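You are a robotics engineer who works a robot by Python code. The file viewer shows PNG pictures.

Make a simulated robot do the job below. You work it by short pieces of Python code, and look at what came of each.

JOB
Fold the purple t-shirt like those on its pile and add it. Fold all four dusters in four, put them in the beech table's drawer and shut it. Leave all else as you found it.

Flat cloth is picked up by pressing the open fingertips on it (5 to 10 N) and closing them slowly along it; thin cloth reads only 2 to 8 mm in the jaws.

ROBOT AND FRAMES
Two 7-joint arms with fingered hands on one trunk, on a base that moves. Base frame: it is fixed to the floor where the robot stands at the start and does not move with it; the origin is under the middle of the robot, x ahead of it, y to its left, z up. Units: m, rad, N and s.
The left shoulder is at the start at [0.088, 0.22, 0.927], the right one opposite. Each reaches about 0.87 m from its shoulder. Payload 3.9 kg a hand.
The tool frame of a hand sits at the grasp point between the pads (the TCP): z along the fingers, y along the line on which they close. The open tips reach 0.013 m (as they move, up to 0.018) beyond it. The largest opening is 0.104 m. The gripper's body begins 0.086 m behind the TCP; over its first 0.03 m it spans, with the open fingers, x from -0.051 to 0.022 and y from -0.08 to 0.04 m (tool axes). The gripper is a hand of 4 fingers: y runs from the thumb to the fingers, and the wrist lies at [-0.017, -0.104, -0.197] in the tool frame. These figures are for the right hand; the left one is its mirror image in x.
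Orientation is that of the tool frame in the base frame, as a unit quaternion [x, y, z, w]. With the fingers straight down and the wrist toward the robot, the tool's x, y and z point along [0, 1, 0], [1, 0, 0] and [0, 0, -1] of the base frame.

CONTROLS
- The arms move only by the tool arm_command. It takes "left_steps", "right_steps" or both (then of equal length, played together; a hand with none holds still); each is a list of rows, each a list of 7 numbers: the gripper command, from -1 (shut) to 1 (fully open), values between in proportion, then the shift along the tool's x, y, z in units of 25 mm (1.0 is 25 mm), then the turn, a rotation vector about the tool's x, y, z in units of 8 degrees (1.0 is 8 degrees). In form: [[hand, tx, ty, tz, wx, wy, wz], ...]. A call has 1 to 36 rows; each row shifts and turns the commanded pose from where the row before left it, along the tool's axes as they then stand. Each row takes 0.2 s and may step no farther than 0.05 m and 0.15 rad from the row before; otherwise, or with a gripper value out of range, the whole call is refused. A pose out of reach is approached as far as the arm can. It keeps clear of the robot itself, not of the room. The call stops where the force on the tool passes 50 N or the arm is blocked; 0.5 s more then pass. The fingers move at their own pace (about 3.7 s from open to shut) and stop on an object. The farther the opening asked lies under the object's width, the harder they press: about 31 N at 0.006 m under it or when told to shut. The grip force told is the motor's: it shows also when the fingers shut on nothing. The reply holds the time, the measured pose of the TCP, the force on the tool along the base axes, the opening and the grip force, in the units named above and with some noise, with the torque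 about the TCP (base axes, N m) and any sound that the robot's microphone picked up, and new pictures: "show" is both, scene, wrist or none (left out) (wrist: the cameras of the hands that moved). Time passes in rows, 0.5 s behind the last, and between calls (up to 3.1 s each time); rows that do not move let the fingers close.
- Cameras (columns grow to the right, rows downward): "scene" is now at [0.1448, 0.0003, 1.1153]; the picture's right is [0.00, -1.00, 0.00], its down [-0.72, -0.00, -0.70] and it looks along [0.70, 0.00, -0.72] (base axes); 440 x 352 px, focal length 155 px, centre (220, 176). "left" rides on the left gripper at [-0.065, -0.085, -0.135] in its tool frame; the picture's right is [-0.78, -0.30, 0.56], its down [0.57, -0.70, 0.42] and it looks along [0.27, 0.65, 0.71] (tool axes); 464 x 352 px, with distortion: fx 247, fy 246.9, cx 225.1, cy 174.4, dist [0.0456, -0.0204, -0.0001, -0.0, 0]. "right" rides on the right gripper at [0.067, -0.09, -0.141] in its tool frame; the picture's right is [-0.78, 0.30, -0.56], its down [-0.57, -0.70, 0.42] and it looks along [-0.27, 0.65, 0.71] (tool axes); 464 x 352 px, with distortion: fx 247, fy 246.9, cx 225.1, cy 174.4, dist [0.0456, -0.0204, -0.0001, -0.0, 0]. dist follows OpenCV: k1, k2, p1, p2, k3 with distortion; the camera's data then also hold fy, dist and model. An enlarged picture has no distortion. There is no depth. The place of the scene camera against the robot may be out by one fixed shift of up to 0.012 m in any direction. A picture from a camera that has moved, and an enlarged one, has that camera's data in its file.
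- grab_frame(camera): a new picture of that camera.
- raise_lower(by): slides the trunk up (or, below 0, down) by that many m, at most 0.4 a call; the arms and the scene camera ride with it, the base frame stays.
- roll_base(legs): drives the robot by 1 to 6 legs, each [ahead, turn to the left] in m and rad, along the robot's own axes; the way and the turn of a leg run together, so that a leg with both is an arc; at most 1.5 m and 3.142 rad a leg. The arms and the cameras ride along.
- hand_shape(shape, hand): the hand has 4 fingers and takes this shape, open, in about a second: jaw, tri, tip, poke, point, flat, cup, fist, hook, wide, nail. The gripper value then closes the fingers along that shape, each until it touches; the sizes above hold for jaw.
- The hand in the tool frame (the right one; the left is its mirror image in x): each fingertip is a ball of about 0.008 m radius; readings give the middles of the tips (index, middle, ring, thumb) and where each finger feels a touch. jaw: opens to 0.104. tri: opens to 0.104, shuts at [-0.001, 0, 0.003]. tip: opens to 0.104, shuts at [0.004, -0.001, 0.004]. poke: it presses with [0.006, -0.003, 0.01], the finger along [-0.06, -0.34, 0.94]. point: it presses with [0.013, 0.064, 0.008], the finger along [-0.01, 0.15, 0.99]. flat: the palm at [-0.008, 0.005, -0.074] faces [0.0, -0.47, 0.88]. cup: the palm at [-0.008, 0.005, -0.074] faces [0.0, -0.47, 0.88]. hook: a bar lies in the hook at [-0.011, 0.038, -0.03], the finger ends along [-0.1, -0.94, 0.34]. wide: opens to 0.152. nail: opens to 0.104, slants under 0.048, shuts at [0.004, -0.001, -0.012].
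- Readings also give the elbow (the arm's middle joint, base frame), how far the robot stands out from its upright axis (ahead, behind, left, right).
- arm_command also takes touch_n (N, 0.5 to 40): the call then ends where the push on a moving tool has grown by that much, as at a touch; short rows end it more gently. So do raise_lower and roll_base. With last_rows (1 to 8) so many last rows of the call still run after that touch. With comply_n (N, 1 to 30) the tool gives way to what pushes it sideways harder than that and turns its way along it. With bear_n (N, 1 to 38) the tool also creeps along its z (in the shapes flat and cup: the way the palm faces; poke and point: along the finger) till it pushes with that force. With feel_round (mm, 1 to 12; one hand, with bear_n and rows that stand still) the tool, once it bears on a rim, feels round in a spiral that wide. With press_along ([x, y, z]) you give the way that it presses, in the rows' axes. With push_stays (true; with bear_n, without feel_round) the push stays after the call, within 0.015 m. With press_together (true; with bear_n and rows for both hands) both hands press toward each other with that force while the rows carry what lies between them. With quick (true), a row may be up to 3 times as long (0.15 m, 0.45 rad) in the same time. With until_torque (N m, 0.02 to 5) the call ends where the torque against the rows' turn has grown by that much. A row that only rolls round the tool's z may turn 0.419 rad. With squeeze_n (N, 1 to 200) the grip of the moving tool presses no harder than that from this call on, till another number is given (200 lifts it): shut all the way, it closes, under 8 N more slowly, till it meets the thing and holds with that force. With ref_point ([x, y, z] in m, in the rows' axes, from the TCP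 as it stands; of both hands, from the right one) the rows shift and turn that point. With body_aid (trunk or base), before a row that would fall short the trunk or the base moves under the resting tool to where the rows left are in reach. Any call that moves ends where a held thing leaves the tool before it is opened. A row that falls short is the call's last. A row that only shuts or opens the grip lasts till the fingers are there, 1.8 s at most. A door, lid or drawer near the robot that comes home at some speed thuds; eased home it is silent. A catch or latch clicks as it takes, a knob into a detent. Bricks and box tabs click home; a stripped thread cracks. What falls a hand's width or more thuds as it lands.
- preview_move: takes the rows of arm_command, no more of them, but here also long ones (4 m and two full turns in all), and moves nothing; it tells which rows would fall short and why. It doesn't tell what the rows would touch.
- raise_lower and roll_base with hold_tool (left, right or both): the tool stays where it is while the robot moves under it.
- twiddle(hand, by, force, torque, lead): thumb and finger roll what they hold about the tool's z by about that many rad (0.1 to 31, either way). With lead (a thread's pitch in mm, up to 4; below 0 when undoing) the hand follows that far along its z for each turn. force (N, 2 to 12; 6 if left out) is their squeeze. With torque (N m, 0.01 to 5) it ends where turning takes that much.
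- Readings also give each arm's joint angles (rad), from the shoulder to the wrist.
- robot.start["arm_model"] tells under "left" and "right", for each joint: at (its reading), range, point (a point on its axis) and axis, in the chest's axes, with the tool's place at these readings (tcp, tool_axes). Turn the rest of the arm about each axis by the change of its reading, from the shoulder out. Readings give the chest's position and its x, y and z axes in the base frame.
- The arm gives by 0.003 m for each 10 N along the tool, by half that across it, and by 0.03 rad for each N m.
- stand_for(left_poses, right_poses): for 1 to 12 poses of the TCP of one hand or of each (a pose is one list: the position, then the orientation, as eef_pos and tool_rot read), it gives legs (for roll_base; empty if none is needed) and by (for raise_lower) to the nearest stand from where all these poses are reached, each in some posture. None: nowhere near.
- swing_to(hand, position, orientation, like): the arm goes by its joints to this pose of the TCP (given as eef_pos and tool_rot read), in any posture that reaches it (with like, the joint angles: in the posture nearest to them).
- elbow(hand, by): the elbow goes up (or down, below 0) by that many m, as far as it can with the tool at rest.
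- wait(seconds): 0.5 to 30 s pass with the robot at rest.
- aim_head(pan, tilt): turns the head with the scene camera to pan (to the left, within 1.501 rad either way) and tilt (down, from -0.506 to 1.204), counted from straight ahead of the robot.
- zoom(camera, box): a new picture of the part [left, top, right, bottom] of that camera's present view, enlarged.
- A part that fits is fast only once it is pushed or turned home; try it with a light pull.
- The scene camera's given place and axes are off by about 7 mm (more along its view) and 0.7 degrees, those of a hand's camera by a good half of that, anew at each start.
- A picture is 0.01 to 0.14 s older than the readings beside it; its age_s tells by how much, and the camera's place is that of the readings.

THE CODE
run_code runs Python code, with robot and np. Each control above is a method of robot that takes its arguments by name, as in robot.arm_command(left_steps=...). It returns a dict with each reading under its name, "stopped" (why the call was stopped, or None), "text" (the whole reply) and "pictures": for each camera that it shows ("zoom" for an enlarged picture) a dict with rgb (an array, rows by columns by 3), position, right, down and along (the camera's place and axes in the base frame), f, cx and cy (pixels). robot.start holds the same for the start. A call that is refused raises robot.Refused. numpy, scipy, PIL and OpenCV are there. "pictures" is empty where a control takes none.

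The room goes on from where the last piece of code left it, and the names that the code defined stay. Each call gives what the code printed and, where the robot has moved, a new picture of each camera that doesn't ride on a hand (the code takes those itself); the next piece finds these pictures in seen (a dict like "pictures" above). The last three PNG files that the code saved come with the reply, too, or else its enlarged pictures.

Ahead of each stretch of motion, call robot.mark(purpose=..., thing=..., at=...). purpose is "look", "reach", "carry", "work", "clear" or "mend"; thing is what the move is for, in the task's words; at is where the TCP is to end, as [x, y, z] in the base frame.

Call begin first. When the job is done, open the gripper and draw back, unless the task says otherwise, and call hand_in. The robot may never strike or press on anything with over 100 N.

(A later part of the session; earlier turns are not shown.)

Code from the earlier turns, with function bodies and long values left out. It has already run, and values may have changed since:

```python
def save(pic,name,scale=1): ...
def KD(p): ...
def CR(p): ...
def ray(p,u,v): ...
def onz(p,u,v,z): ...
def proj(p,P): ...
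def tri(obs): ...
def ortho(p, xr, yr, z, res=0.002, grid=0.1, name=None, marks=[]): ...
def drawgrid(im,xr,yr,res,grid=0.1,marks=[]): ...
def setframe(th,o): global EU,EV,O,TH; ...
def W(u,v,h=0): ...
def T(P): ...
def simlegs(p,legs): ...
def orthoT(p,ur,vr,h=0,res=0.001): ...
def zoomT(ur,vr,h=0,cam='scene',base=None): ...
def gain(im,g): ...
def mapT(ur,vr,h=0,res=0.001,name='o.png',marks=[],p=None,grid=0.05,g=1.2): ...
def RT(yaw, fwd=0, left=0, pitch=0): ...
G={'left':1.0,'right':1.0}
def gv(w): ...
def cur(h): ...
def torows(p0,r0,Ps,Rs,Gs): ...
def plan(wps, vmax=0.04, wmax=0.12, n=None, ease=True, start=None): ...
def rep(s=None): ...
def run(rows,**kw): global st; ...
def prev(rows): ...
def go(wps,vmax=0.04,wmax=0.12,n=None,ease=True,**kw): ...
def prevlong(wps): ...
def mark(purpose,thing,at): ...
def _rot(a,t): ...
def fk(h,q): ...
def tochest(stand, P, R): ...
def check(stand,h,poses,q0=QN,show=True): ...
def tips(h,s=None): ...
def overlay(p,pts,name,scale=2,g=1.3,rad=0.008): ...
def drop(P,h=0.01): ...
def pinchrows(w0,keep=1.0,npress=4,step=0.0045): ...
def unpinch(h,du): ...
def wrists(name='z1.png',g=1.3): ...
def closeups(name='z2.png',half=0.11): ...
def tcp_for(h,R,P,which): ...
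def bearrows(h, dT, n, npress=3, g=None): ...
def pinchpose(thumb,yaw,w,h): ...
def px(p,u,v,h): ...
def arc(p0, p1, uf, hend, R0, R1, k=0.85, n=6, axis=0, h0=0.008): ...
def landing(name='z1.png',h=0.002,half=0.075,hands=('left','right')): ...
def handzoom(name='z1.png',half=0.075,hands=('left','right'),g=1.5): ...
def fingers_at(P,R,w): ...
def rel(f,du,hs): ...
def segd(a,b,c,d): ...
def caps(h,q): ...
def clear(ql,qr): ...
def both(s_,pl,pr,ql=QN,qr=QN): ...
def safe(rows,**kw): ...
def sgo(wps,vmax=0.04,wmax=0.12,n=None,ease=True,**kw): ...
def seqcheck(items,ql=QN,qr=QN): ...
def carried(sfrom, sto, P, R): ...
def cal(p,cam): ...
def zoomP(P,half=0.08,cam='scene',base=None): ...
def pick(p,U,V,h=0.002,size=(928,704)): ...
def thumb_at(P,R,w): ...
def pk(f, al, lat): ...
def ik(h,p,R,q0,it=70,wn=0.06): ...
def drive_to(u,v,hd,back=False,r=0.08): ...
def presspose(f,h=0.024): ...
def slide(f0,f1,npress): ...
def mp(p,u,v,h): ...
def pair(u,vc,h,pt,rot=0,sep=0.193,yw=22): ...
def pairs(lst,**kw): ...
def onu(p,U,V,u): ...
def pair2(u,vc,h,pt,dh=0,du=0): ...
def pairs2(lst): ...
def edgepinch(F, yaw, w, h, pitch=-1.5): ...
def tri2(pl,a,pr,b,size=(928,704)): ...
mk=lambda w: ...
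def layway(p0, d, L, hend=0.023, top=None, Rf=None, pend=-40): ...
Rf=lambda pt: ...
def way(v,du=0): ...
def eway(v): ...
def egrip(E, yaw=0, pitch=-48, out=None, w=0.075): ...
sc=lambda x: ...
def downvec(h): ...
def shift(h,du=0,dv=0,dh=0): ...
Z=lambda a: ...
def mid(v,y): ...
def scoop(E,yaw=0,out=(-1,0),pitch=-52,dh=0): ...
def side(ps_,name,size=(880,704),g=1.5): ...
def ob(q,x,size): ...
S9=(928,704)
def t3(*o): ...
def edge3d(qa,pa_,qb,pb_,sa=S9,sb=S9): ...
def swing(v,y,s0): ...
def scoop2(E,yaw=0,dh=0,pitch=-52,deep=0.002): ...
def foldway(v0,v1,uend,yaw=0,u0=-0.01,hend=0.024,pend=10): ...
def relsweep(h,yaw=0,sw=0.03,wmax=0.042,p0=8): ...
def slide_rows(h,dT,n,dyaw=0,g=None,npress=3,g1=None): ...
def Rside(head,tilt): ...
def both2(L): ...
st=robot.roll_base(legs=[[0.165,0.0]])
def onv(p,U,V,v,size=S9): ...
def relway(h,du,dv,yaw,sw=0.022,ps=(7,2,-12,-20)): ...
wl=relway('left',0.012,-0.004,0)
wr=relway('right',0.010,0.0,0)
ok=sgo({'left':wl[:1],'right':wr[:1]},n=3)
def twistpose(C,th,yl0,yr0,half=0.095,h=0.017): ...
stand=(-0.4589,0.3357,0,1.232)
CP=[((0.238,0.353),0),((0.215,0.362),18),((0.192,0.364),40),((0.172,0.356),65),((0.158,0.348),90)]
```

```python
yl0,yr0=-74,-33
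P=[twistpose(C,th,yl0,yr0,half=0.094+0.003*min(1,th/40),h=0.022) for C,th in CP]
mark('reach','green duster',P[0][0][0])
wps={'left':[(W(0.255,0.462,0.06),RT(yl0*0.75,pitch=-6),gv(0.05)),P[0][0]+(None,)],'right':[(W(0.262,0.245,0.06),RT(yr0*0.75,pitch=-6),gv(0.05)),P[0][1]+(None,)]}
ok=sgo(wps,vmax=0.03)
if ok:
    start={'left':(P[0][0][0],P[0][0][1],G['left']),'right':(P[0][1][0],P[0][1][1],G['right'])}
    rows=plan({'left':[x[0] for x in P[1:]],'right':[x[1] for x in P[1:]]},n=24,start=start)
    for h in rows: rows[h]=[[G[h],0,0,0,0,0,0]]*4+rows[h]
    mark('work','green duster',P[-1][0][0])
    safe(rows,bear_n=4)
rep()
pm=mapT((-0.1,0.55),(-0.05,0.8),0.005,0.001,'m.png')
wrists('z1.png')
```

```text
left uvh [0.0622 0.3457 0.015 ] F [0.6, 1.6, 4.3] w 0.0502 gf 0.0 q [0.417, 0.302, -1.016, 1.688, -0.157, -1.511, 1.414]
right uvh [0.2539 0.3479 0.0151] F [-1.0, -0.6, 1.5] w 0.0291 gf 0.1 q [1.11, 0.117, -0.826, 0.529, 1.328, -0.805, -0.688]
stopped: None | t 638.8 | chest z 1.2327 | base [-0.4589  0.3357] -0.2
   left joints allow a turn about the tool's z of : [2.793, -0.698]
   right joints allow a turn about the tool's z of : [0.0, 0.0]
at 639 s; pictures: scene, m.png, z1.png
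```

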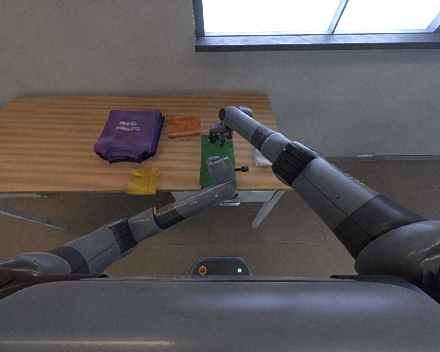

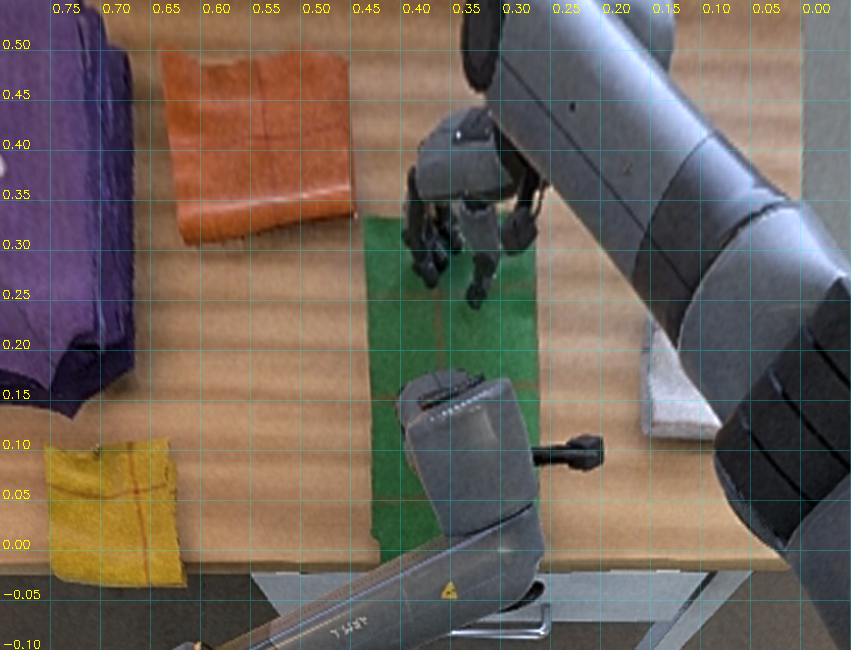

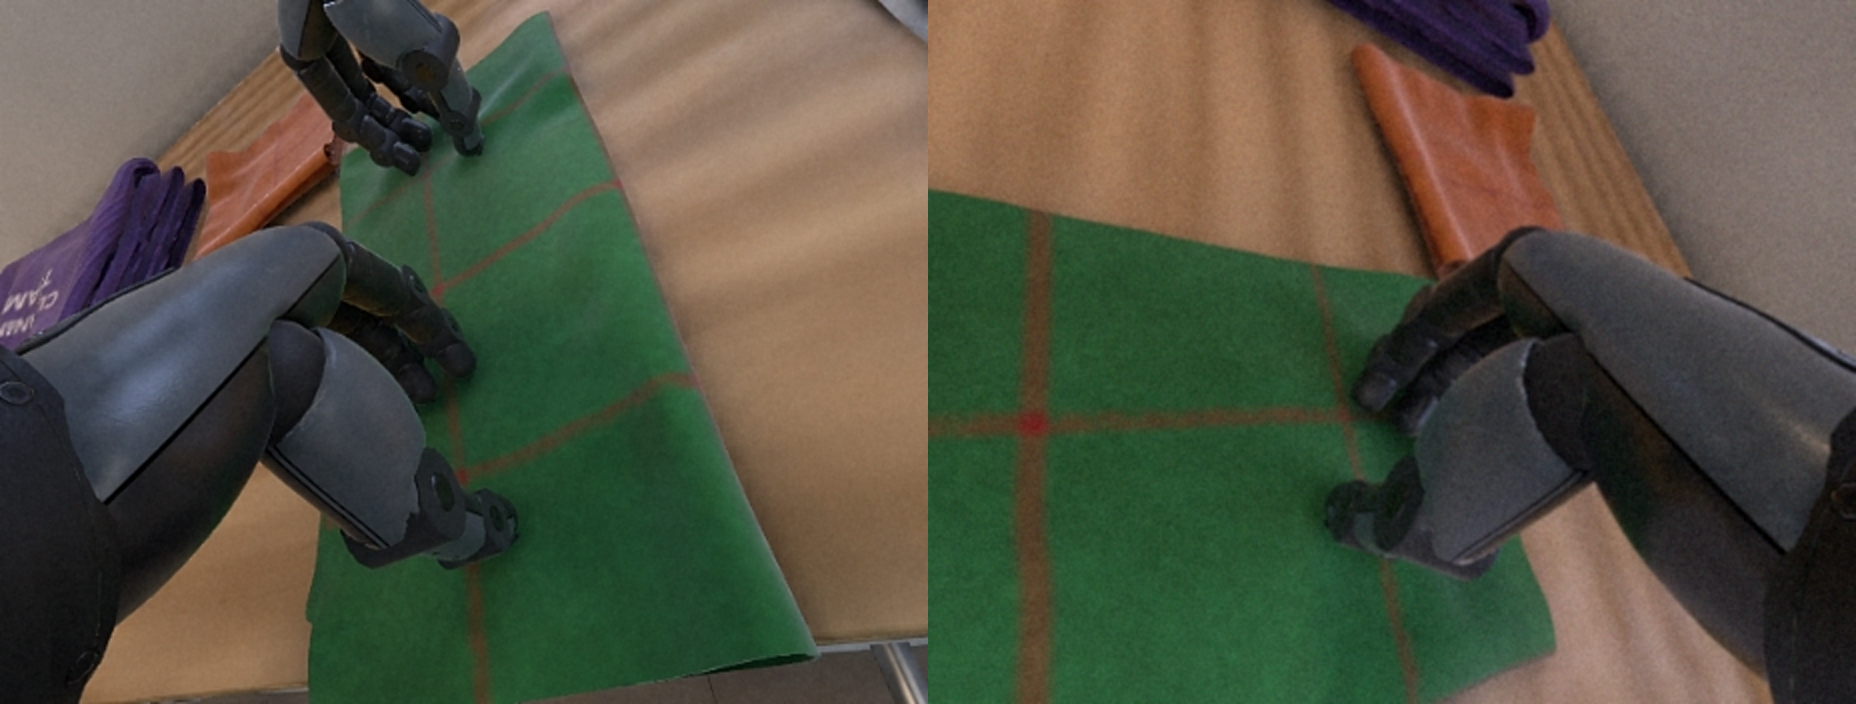

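```python
pl=cal(robot.grab_frame(camera='left')['pictures']['left'],'left')
for nm,x,h_ in [('corner',(820,657),0.004),('end mid',(600,690),0.0),('edge r',(870,641),-0.003),('edge l',(200,695),-0.003),('stripe',(462,477),0.002),('stripe r',(695,383),0.006),('mid',(438,290),0.002)]:
    print(nm,pick(pl,x[0],x[1],h_))
q1=zoomP(W(0.0,0.4,0),0.07); q2=zoomP(W(0.01,0.33,0),0.09,cam='left'); side([q1,q2],'z1.png',S9)
```

```text
corner [-0.0043  0.2684  0.004 ]
end mid [-0.0086  0.3179  0.    ]
edge r [-0.002   0.2588 -0.003 ]
edge l [-0.0037  0.4916 -0.003 ]
stripe [0.054  0.3537 0.002 ]
stripe r [0.0608 0.2719 0.006 ]
mid [0.1449 0.3605 0.002 ]
at 639 s; pictures: z1.png
```

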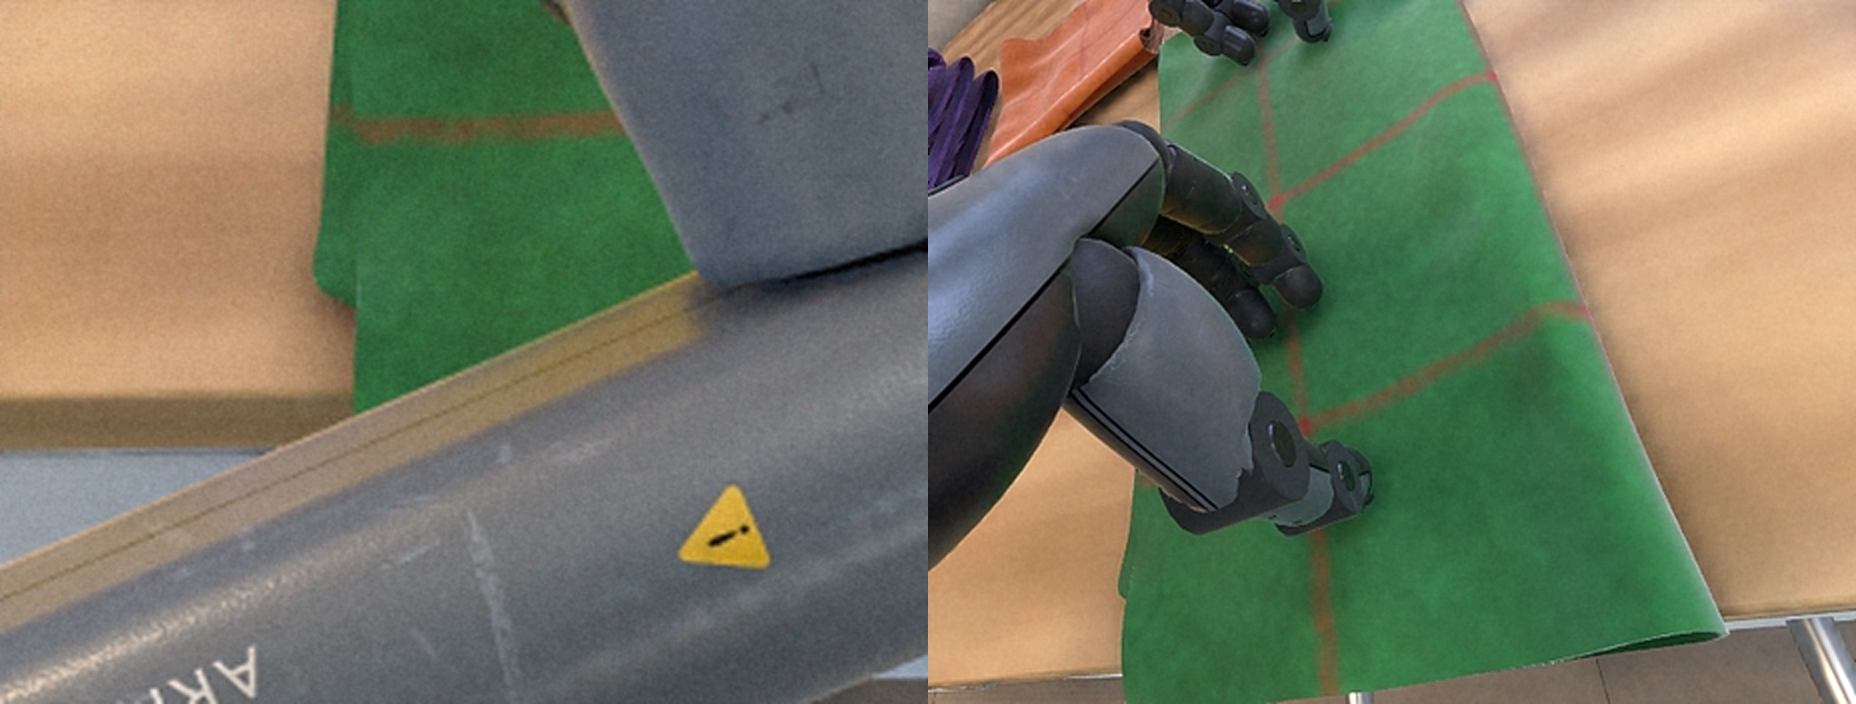

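```python
safe({'left':bearrows('left',(-0.0205,0),4,npress=1),'right':bearrows('right',(-0.019,0),4,npress=1)},bear_n=3.5)
rep()
pl=cal(robot.grab_frame(camera='left')['pictures']['left'],'left')
side([pl],'z1.png',S9)
vg=0.337
for yw in (0,-6,-12):
    sl=scoop((-0.0105,vg),yw)
    wps={'left':[(shift('left',-0.002,0,0.035),None,None)]+swing(vg,yw,sl[0])[1:]+scoop2((-0.0105,vg),yw)}
    rows=plan(wps,vmax=0.03); print(yw,len(rows['left']),prev(rows).split('left fingertips')[0][:400])
```

```text
left uvh [0.042  0.3445 0.0154] F [2.3, -0.1, 5.7] w 0.0502 gf 0.0 q [0.374, 0.311, -1.033, 1.745, -0.192, -1.539, 1.428]
right uvh [0.2344 0.3475 0.0144] F [-0.7, 0.0, 3.5] w 0.0278 gf 0.6 q [0.983, 0.23, -0.859, 0.833, 1.203, -0.826, -0.508]
stopped: None | t 640.5 | chest z 1.2328 | base [-0.4588  0.3357] -0.2
   left joints allow a turn about the tool's z of : [2.793, -0.873]
   right joints allow a turn about the tool's z of : [0.698, -0.175]
0 20 every row is in reach

-6 21 every row is in reach

-12 21 every row is in reach
at 640 s; pictures: scene, z1.png
```

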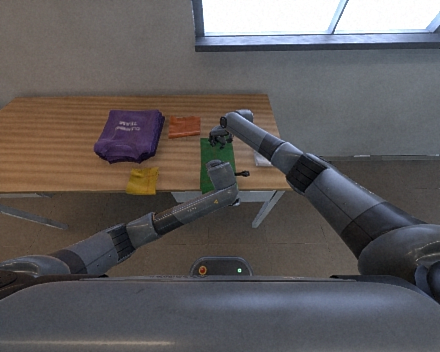

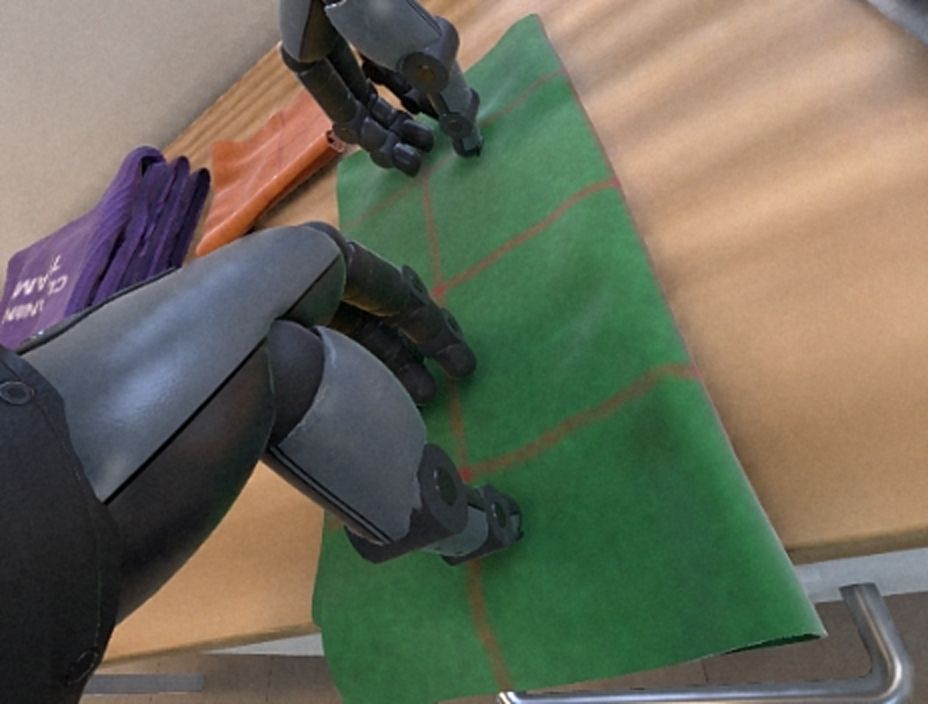

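```python
yw=-4; sl=scoop((-0.0105,vg),yw)
sw_=swing(vg,yw,sl[0])
wl=[(shift('left',-0.002,0,0.032),None,None),(W(-0.03,vg+0.003,0.048),RT(2,pitch=-35),gv(0.064)),sw_[2],sw_[3]]
wr=[(shift('right',-0.002,-0.003,0.032),None,None),(W(0.21,0.24,0.075),RT(35,pitch=-4),gv(0.05)),(W(0.185,0.13,0.07),RT(10,pitch=-2),gv(0.066)),(W(0.175,0.10,0.06),RT(3,pitch=-1.5),gv(0.07))]
mark('reach','green duster',sl[0][0])
sgo({'left':wl,'right':wr},vmax=0.025,wmax=0.09)
rep(); print(T(tips('left')[3]))
q1=zoomP(cur('left')[0],0.09,cam='left'); q2=zoomP(W(0.0,0.345,0),0.13); side([q1,q2],'z1.png',S9,g=1.8)
pm=mapT((-0.1,0.55),(-0.05,0.8),0.005,0.001,'m.png')
```

```text
left uvh [-0.003   0.3371 -0.0041] F [-0.3, -0.3, 0.1] w 0.0605 gf 0.1 q [0.339, 0.499, -1.497, 1.45, -1.316, -1.365, 2.161]
right uvh [0.1738 0.1001 0.0587] F [-0.5, 0.1, 0.3] w 0.0678 gf 0.0 q [0.407, 0.733, -0.592, 1.689, 0.431, -1.058, 0.674]
stopped: None | t 644.4 | chest z 1.2324 | base [-0.4589  0.3357] -0.2
   left joints allow a turn about the tool's z of : [3.142, -1.571]
   right joints allow a turn about the tool's z of : [2.269, -1.92]
[-0.0221  0.3383 -0.0379]
at 644 s; pictures: scene, z1.png, m.png
```

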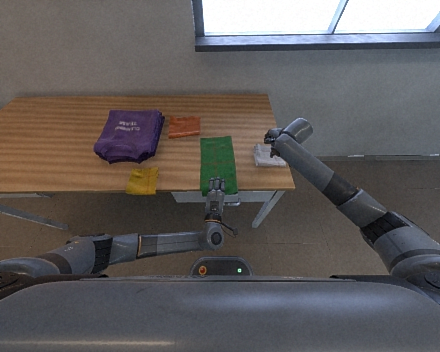

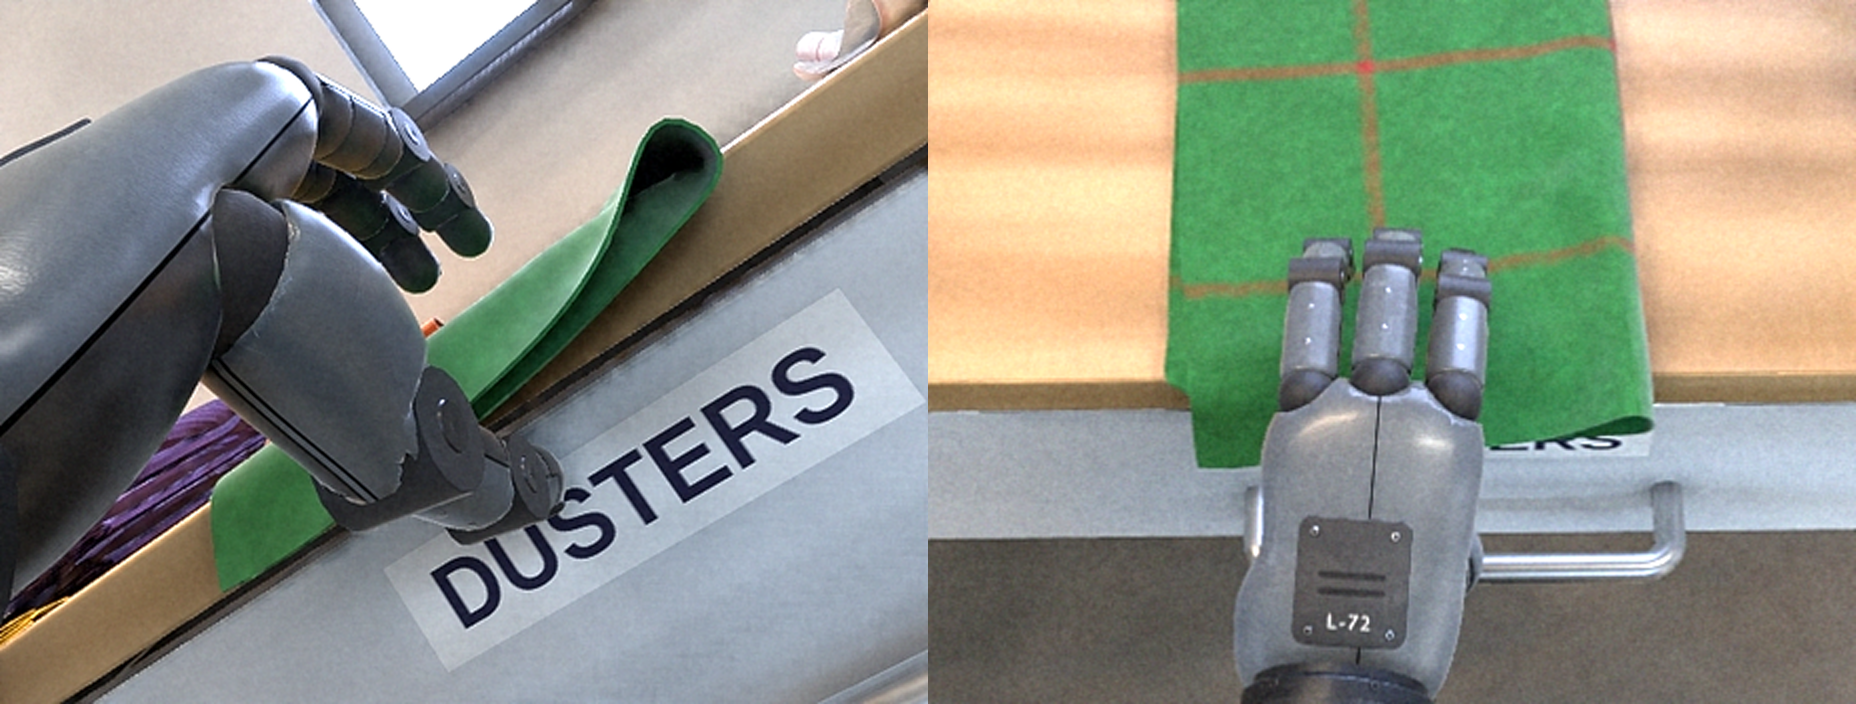

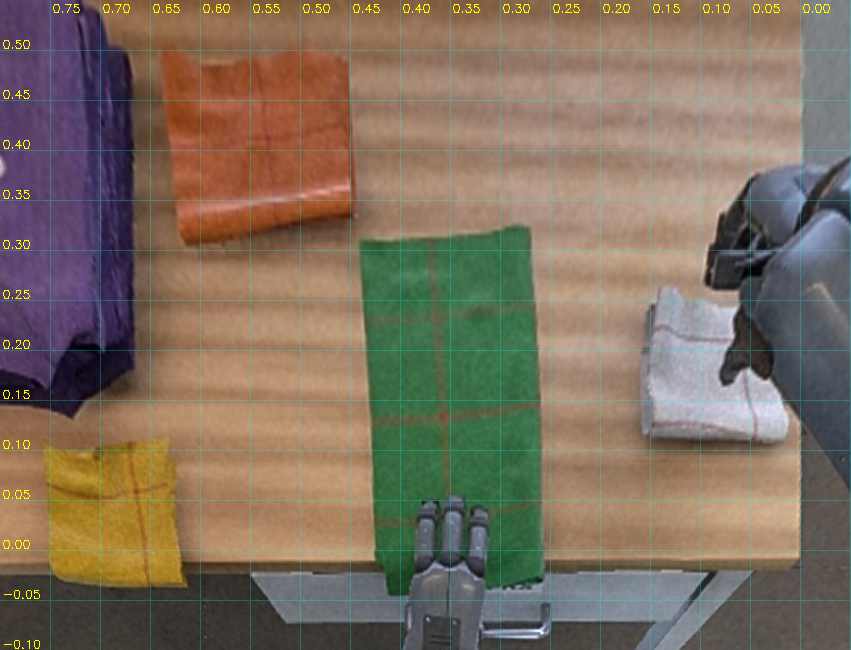

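```python
q1=zoomP(W(-0.025,0.325,-0.02),0.035,cam='left'); q2=zoomP(W(-0.025,0.29,-0.01),0.05); side([q1,q2],'z1.png',S9,g=2.2)
```

```text
at 644 s; pictures: z1.png
```

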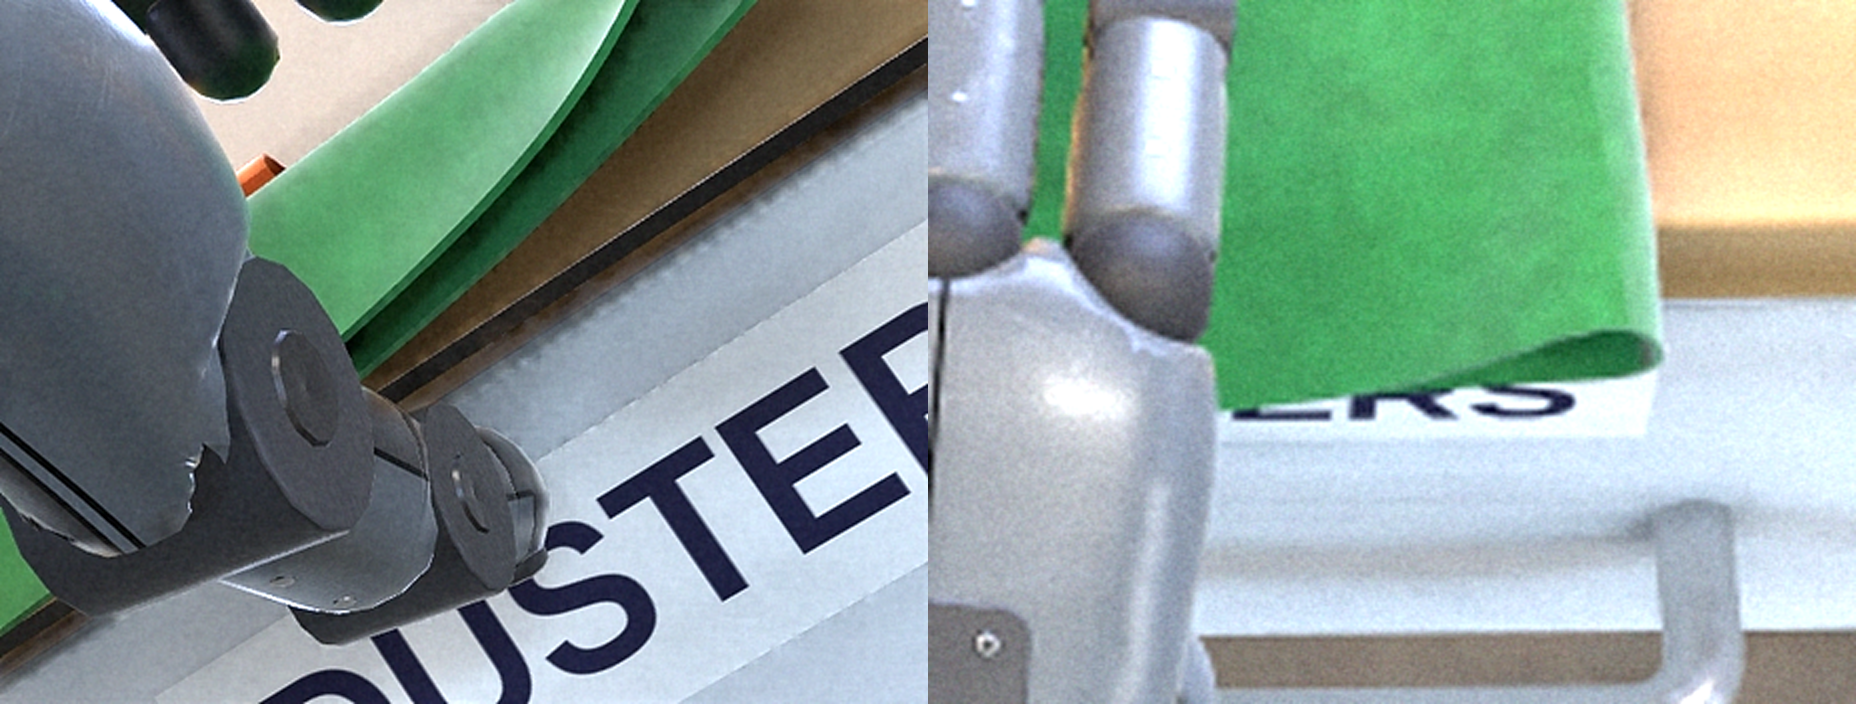

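```python
print('upper'); Eu=edge3d(q1,[(360,325),(440,250),(530,155),(600,50)],q2,[(200,425),(292,412),(380,403),(470,390),(560,362),(640,338),(700,332)])
for x in [(370,368),(480,272),(600,158),(740,20)]:
    Hh,Ww=q1['rgb'].shape[:2]
    print(x,[onu(q1,x[0]*Ww/928,x[1]*Hh/704,u_).round(4) for u_ in (-0.022,-0.028)])
print('lower'); El=edge3d(q1,[(600,158),(740,20)],q2,[(292,412),(470,392),(560,388),(640,383),(710,372)])
```

```text
upper
(360, 325) [-0.0341  0.3292 -0.011 ] 0.0028 [200. 425.]
(440, 250) [-0.0326  0.322  -0.01  ] 0.0 [235. 420.]
(530, 155) [-0.0322  0.3099 -0.0073] 0.0001 [325. 409.]
(600, 50) [-0.033   0.2991 -0.0028] 0.0001 [408. 399.]
(370, 368) [array([-0.022 ,  0.3381, -0.0171]), array([-0.028 ,  0.3359, -0.0163])]
(480, 272) [array([-0.022 ,  0.3227, -0.015 ]), array([-0.028 ,  0.3212, -0.0142])]
(600, 158) [array([-0.022 ,  0.3062, -0.012 ]), array([-0.028 ,  0.3053, -0.0114])]
(740, 20) [array([-0.022 ,  0.2875, -0.0083]), array([-0.028 ,  0.2874, -0.0078])]
lower
(600, 158) [-0.0297  0.3051 -0.0112] 0.0001 [360. 404.]
(740, 20) [-0.0294  0.2873 -0.0077] 0.0001 [495. 391.]
at 644 s; pictures: none, as the robot has not moved
```

```python
mark('work','green duster',W(0.283,0.351,0.027))
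rows=plan({'left':scoop2((-0.0105,vg),yw)},n=14,ease=False)
rows['left']+=[[-1,0,0,0,0,0,0]]*2
safe(rows,squeeze_n=13)
rep()
q1=zoomP(cur('left')[0],0.07,cam='left'); q2=zoomP(W(0.0,0.345,0),0.13); side([q1,q2],'z1.png',S9,g=1.8)
```

```text
left uvh [-0.0082  0.3365  0.0225] F [-0.3, -0.6, 0.4] w 0.0 gf 12.8 q [0.335, 0.569, -1.475, 1.651, -1.19, -1.328, 2.009]
right uvh [0.1742 0.1    0.0585] F [-0.2, 0.1, 0.4] w 0.0678 gf 0.1 q [0.408, 0.733, -0.593, 1.688, 0.433, -1.058, 0.672]
stopped: None | t 648.1 | chest z 1.2326 | base [-0.4589  0.3357] -0.2
   right_mean force : [-0.21, 0.09, 0.39]
   left joints allow a turn about the tool's z of : [2.967, -1.745]
   left_mean force : [-0.33, -0.49, 0.37]
at 648 s; pictures: scene, z1.png
```

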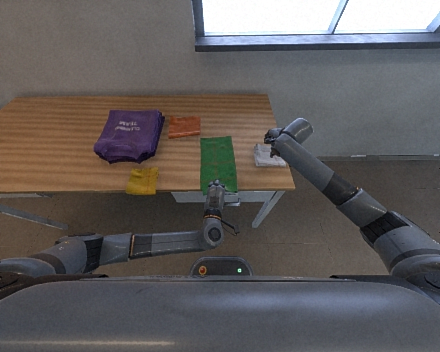

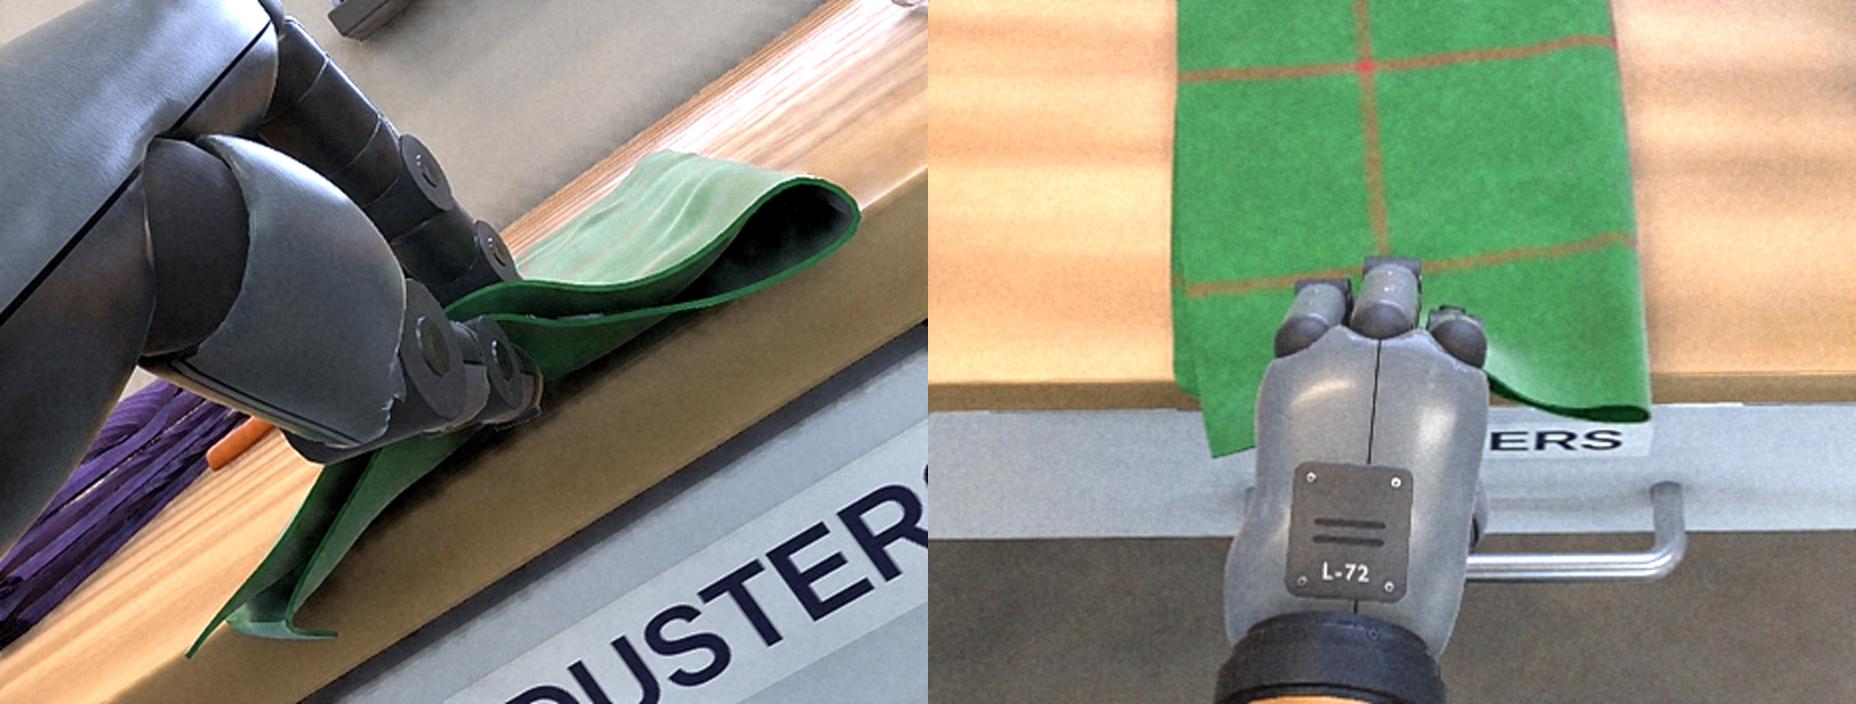

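```python
for pend in (8,4,0):
    fw=foldway(0.3365,0.351,0.283,yaw=yw,hend=0.028,pend=pend)
    t=prev(plan({'left':fw},vmax=0.02,wmax=0.08)); print(pend,t.split('left fingertips')[0][:300])
    if 'every row' in t: break
sgo({'left':fw[:4]},vmax=0.02,wmax=0.08)
rep()
q1=zoomP(shift('left',0,0,-0.02),0.11,cam='left'); q2=zoomP(W(0.21,0.35,0.04),0.14); side([q1,q2],'z1.png',S9,g=1.6)
try:
    q3=zoomP(W(0.22,0.33,0.04),0.13,cam='right'); side([q3],'z2.png',S9)
except Exception as e: print(e)
```

```text
8 every row is in reach

left uvh [0.2288 0.3473 0.0831] F [-0.6, 0.3, 0.5] w 0.0 gf 12.9 q [0.906, 0.335, -0.955, 1.257, 0.412, -1.201, 1.016]
right uvh [0.1743 0.1    0.0585] F [-0.2, 0.1, 0.4] w 0.0678 gf 0.0 q [0.408, 0.733, -0.593, 1.688, 0.431, -1.056, 0.672]
stopped: None | t 652.4 | chest z 1.2327 | base [-0.4589  0.3357] -0.2
   left joints allow a turn about the tool's z of : [1.396, -1.047]
at 654 s; pictures: scene, z1.png, z2.png
```

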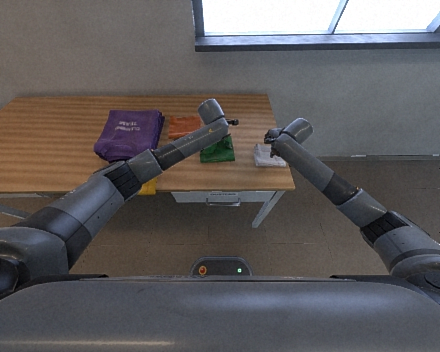

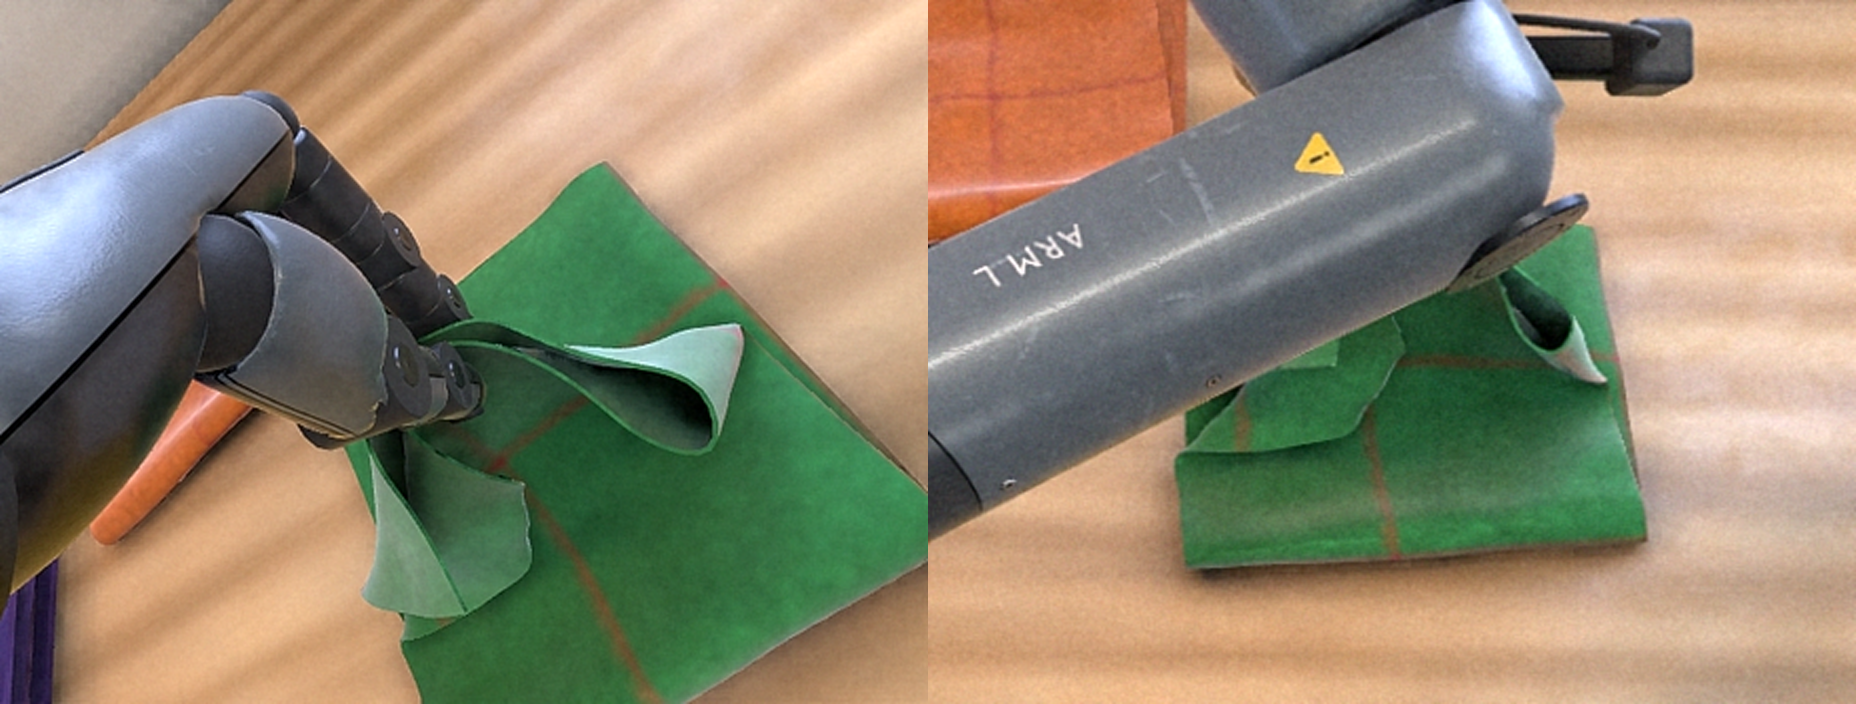

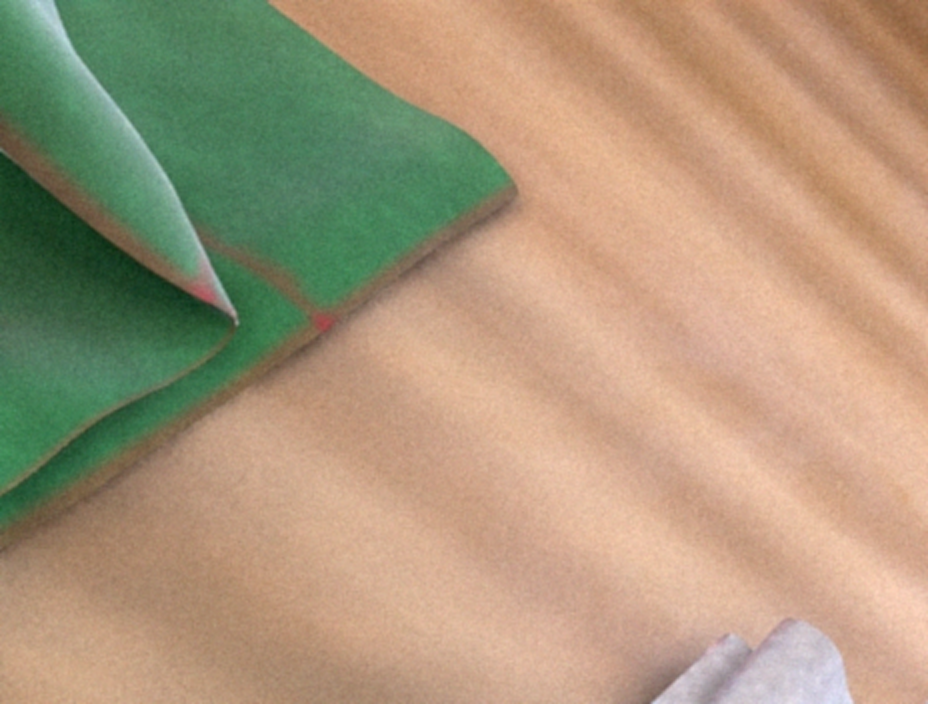

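```python
sgo({'left':[(W(0.266,0.350,0.05),RT(0,pitch=6),-1),(W(0.285,0.351,0.03),RT(0,pitch=9),-1)]},vmax=0.02,wmax=0.08)
rep()
q1=zoomP(shift('left',-0.02,0,-0.0),0.11,cam='left'); q2=zoomP(W(0.23,0.35,0.03),0.13); side([q1,q2],'z1.png',S9,g=1.6)
try:
    q3=zoomP(W(0.26,0.31,0.03),0.1,cam='right'); side([q3],'z2.png',S9)
except Exception as e: print(e)
```

```text
left uvh [0.2832 0.3518 0.0302] F [-0.8, 0.5, 0.2] w 0.0 gf 12.4 q [1.363, 0.049, -1.831, 0.41, 1.545, -0.745, 0.827]
right uvh [0.1743 0.1002 0.0585] F [-0.2, 0.1, 0.4] w 0.0678 gf 0.1 q [0.407, 0.731, -0.593, 1.684, 0.431, -1.054, 0.674]
stopped: None | t 657.0 | chest z 1.2342 | base [-0.4589  0.3357] -0.2
   left joints allow a turn about the tool's z of : [0.0, 0.0]
at 657 s; pictures: scene, z1.png, z2.png
```

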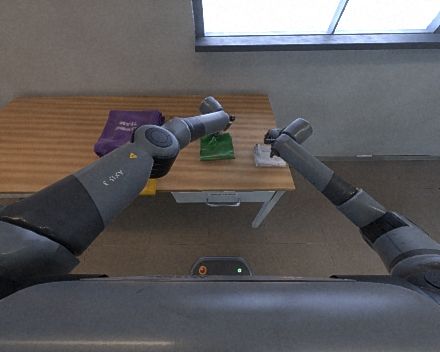

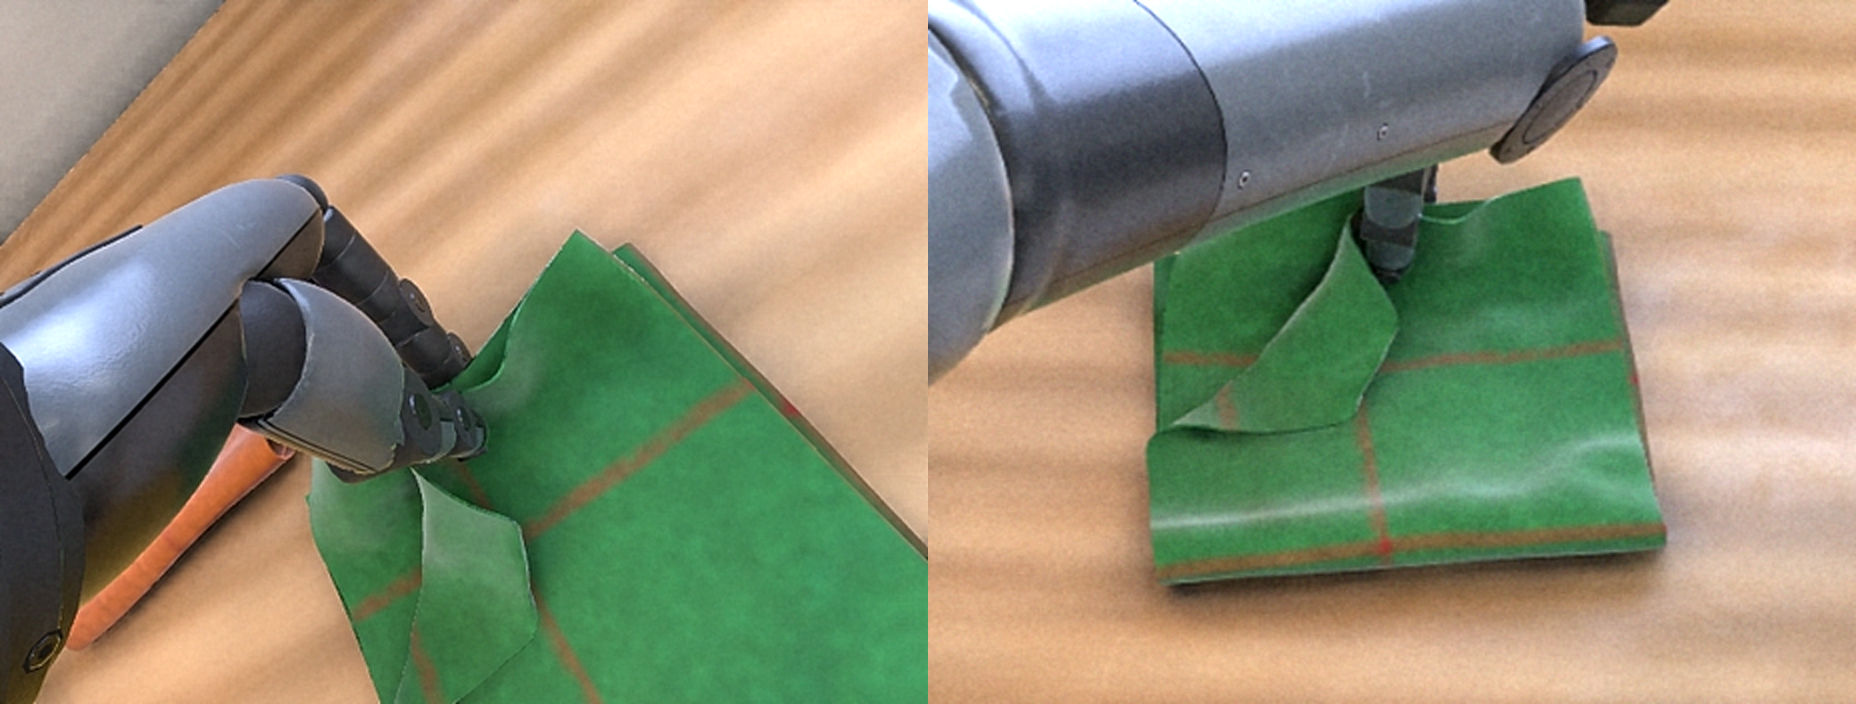

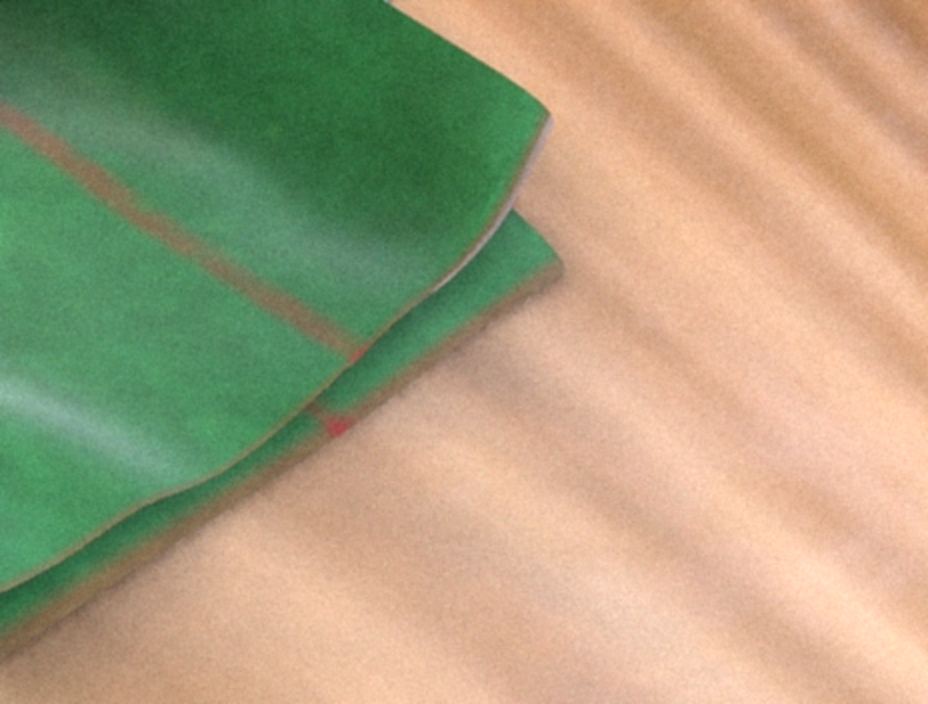

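```python
print('before',t3((q1,(517,520),S9),(q2,(467,310),S9)),t3((q1,(535,620),S9),(q2,(432,412),S9)),t3((q1,(420,470),S9),(q2,(422,232),S9)))
th=T(tips('left')[3]); print(th)
R1=RT(0,pitch=3); R2=RT(0,pitch=-10)
sgo({'left':[(thumb_at(W(th[0]+0.002,th[1],th[2]-0.001),R1,0.014),R1,gv(0.014)),(thumb_at(W(th[0]+0.006,th[1],th[2]-0.002),R2,0.04),R2,gv(0.04))]},vmax=0.012,wmax=0.06)
rep(); print(T(tips('left')[3]))
q1=zoomP(W(0.25,0.37,0.025),0.09,cam='left'); q2=zoomP(W(0.23,0.35,0.03),0.13); side([q1,q2],'z1.png',S9,g=1.6)
```

```text
before (array([0.2456, 0.3471, 0.0361]), [0.0038, 0.0038]) (array([0.2229, 0.3627, 0.0088]), [0.0005, 0.0005]) (array([0.2678, 0.362 , 0.0509]), [0.0056, 0.0056])
[0.2736 0.3522 0.0274]
left uvh [0.3086 0.3517 0.0322] F [-0.5, 0.2, 0.0] w 0.039 gf 0.1 q [1.414, 0.243, -2.128, 0.82, 0.852, -0.531, 1.738]
right uvh [0.1743 0.0999 0.0585] F [-0.1, 0.4, 0.4] w 0.0678 gf 0.0 q [0.408, 0.733, -0.593, 1.688, 0.433, -1.056, 0.672]
stopped: None | t 659.3 | chest z 1.2329 | base [-0.4589  0.3357] -0.2
   left joints allow a turn about the tool's z of : [0.698, -0.349]
[0.2815 0.3517 0.0241]
at 659 s; pictures: scene, z1.png
```

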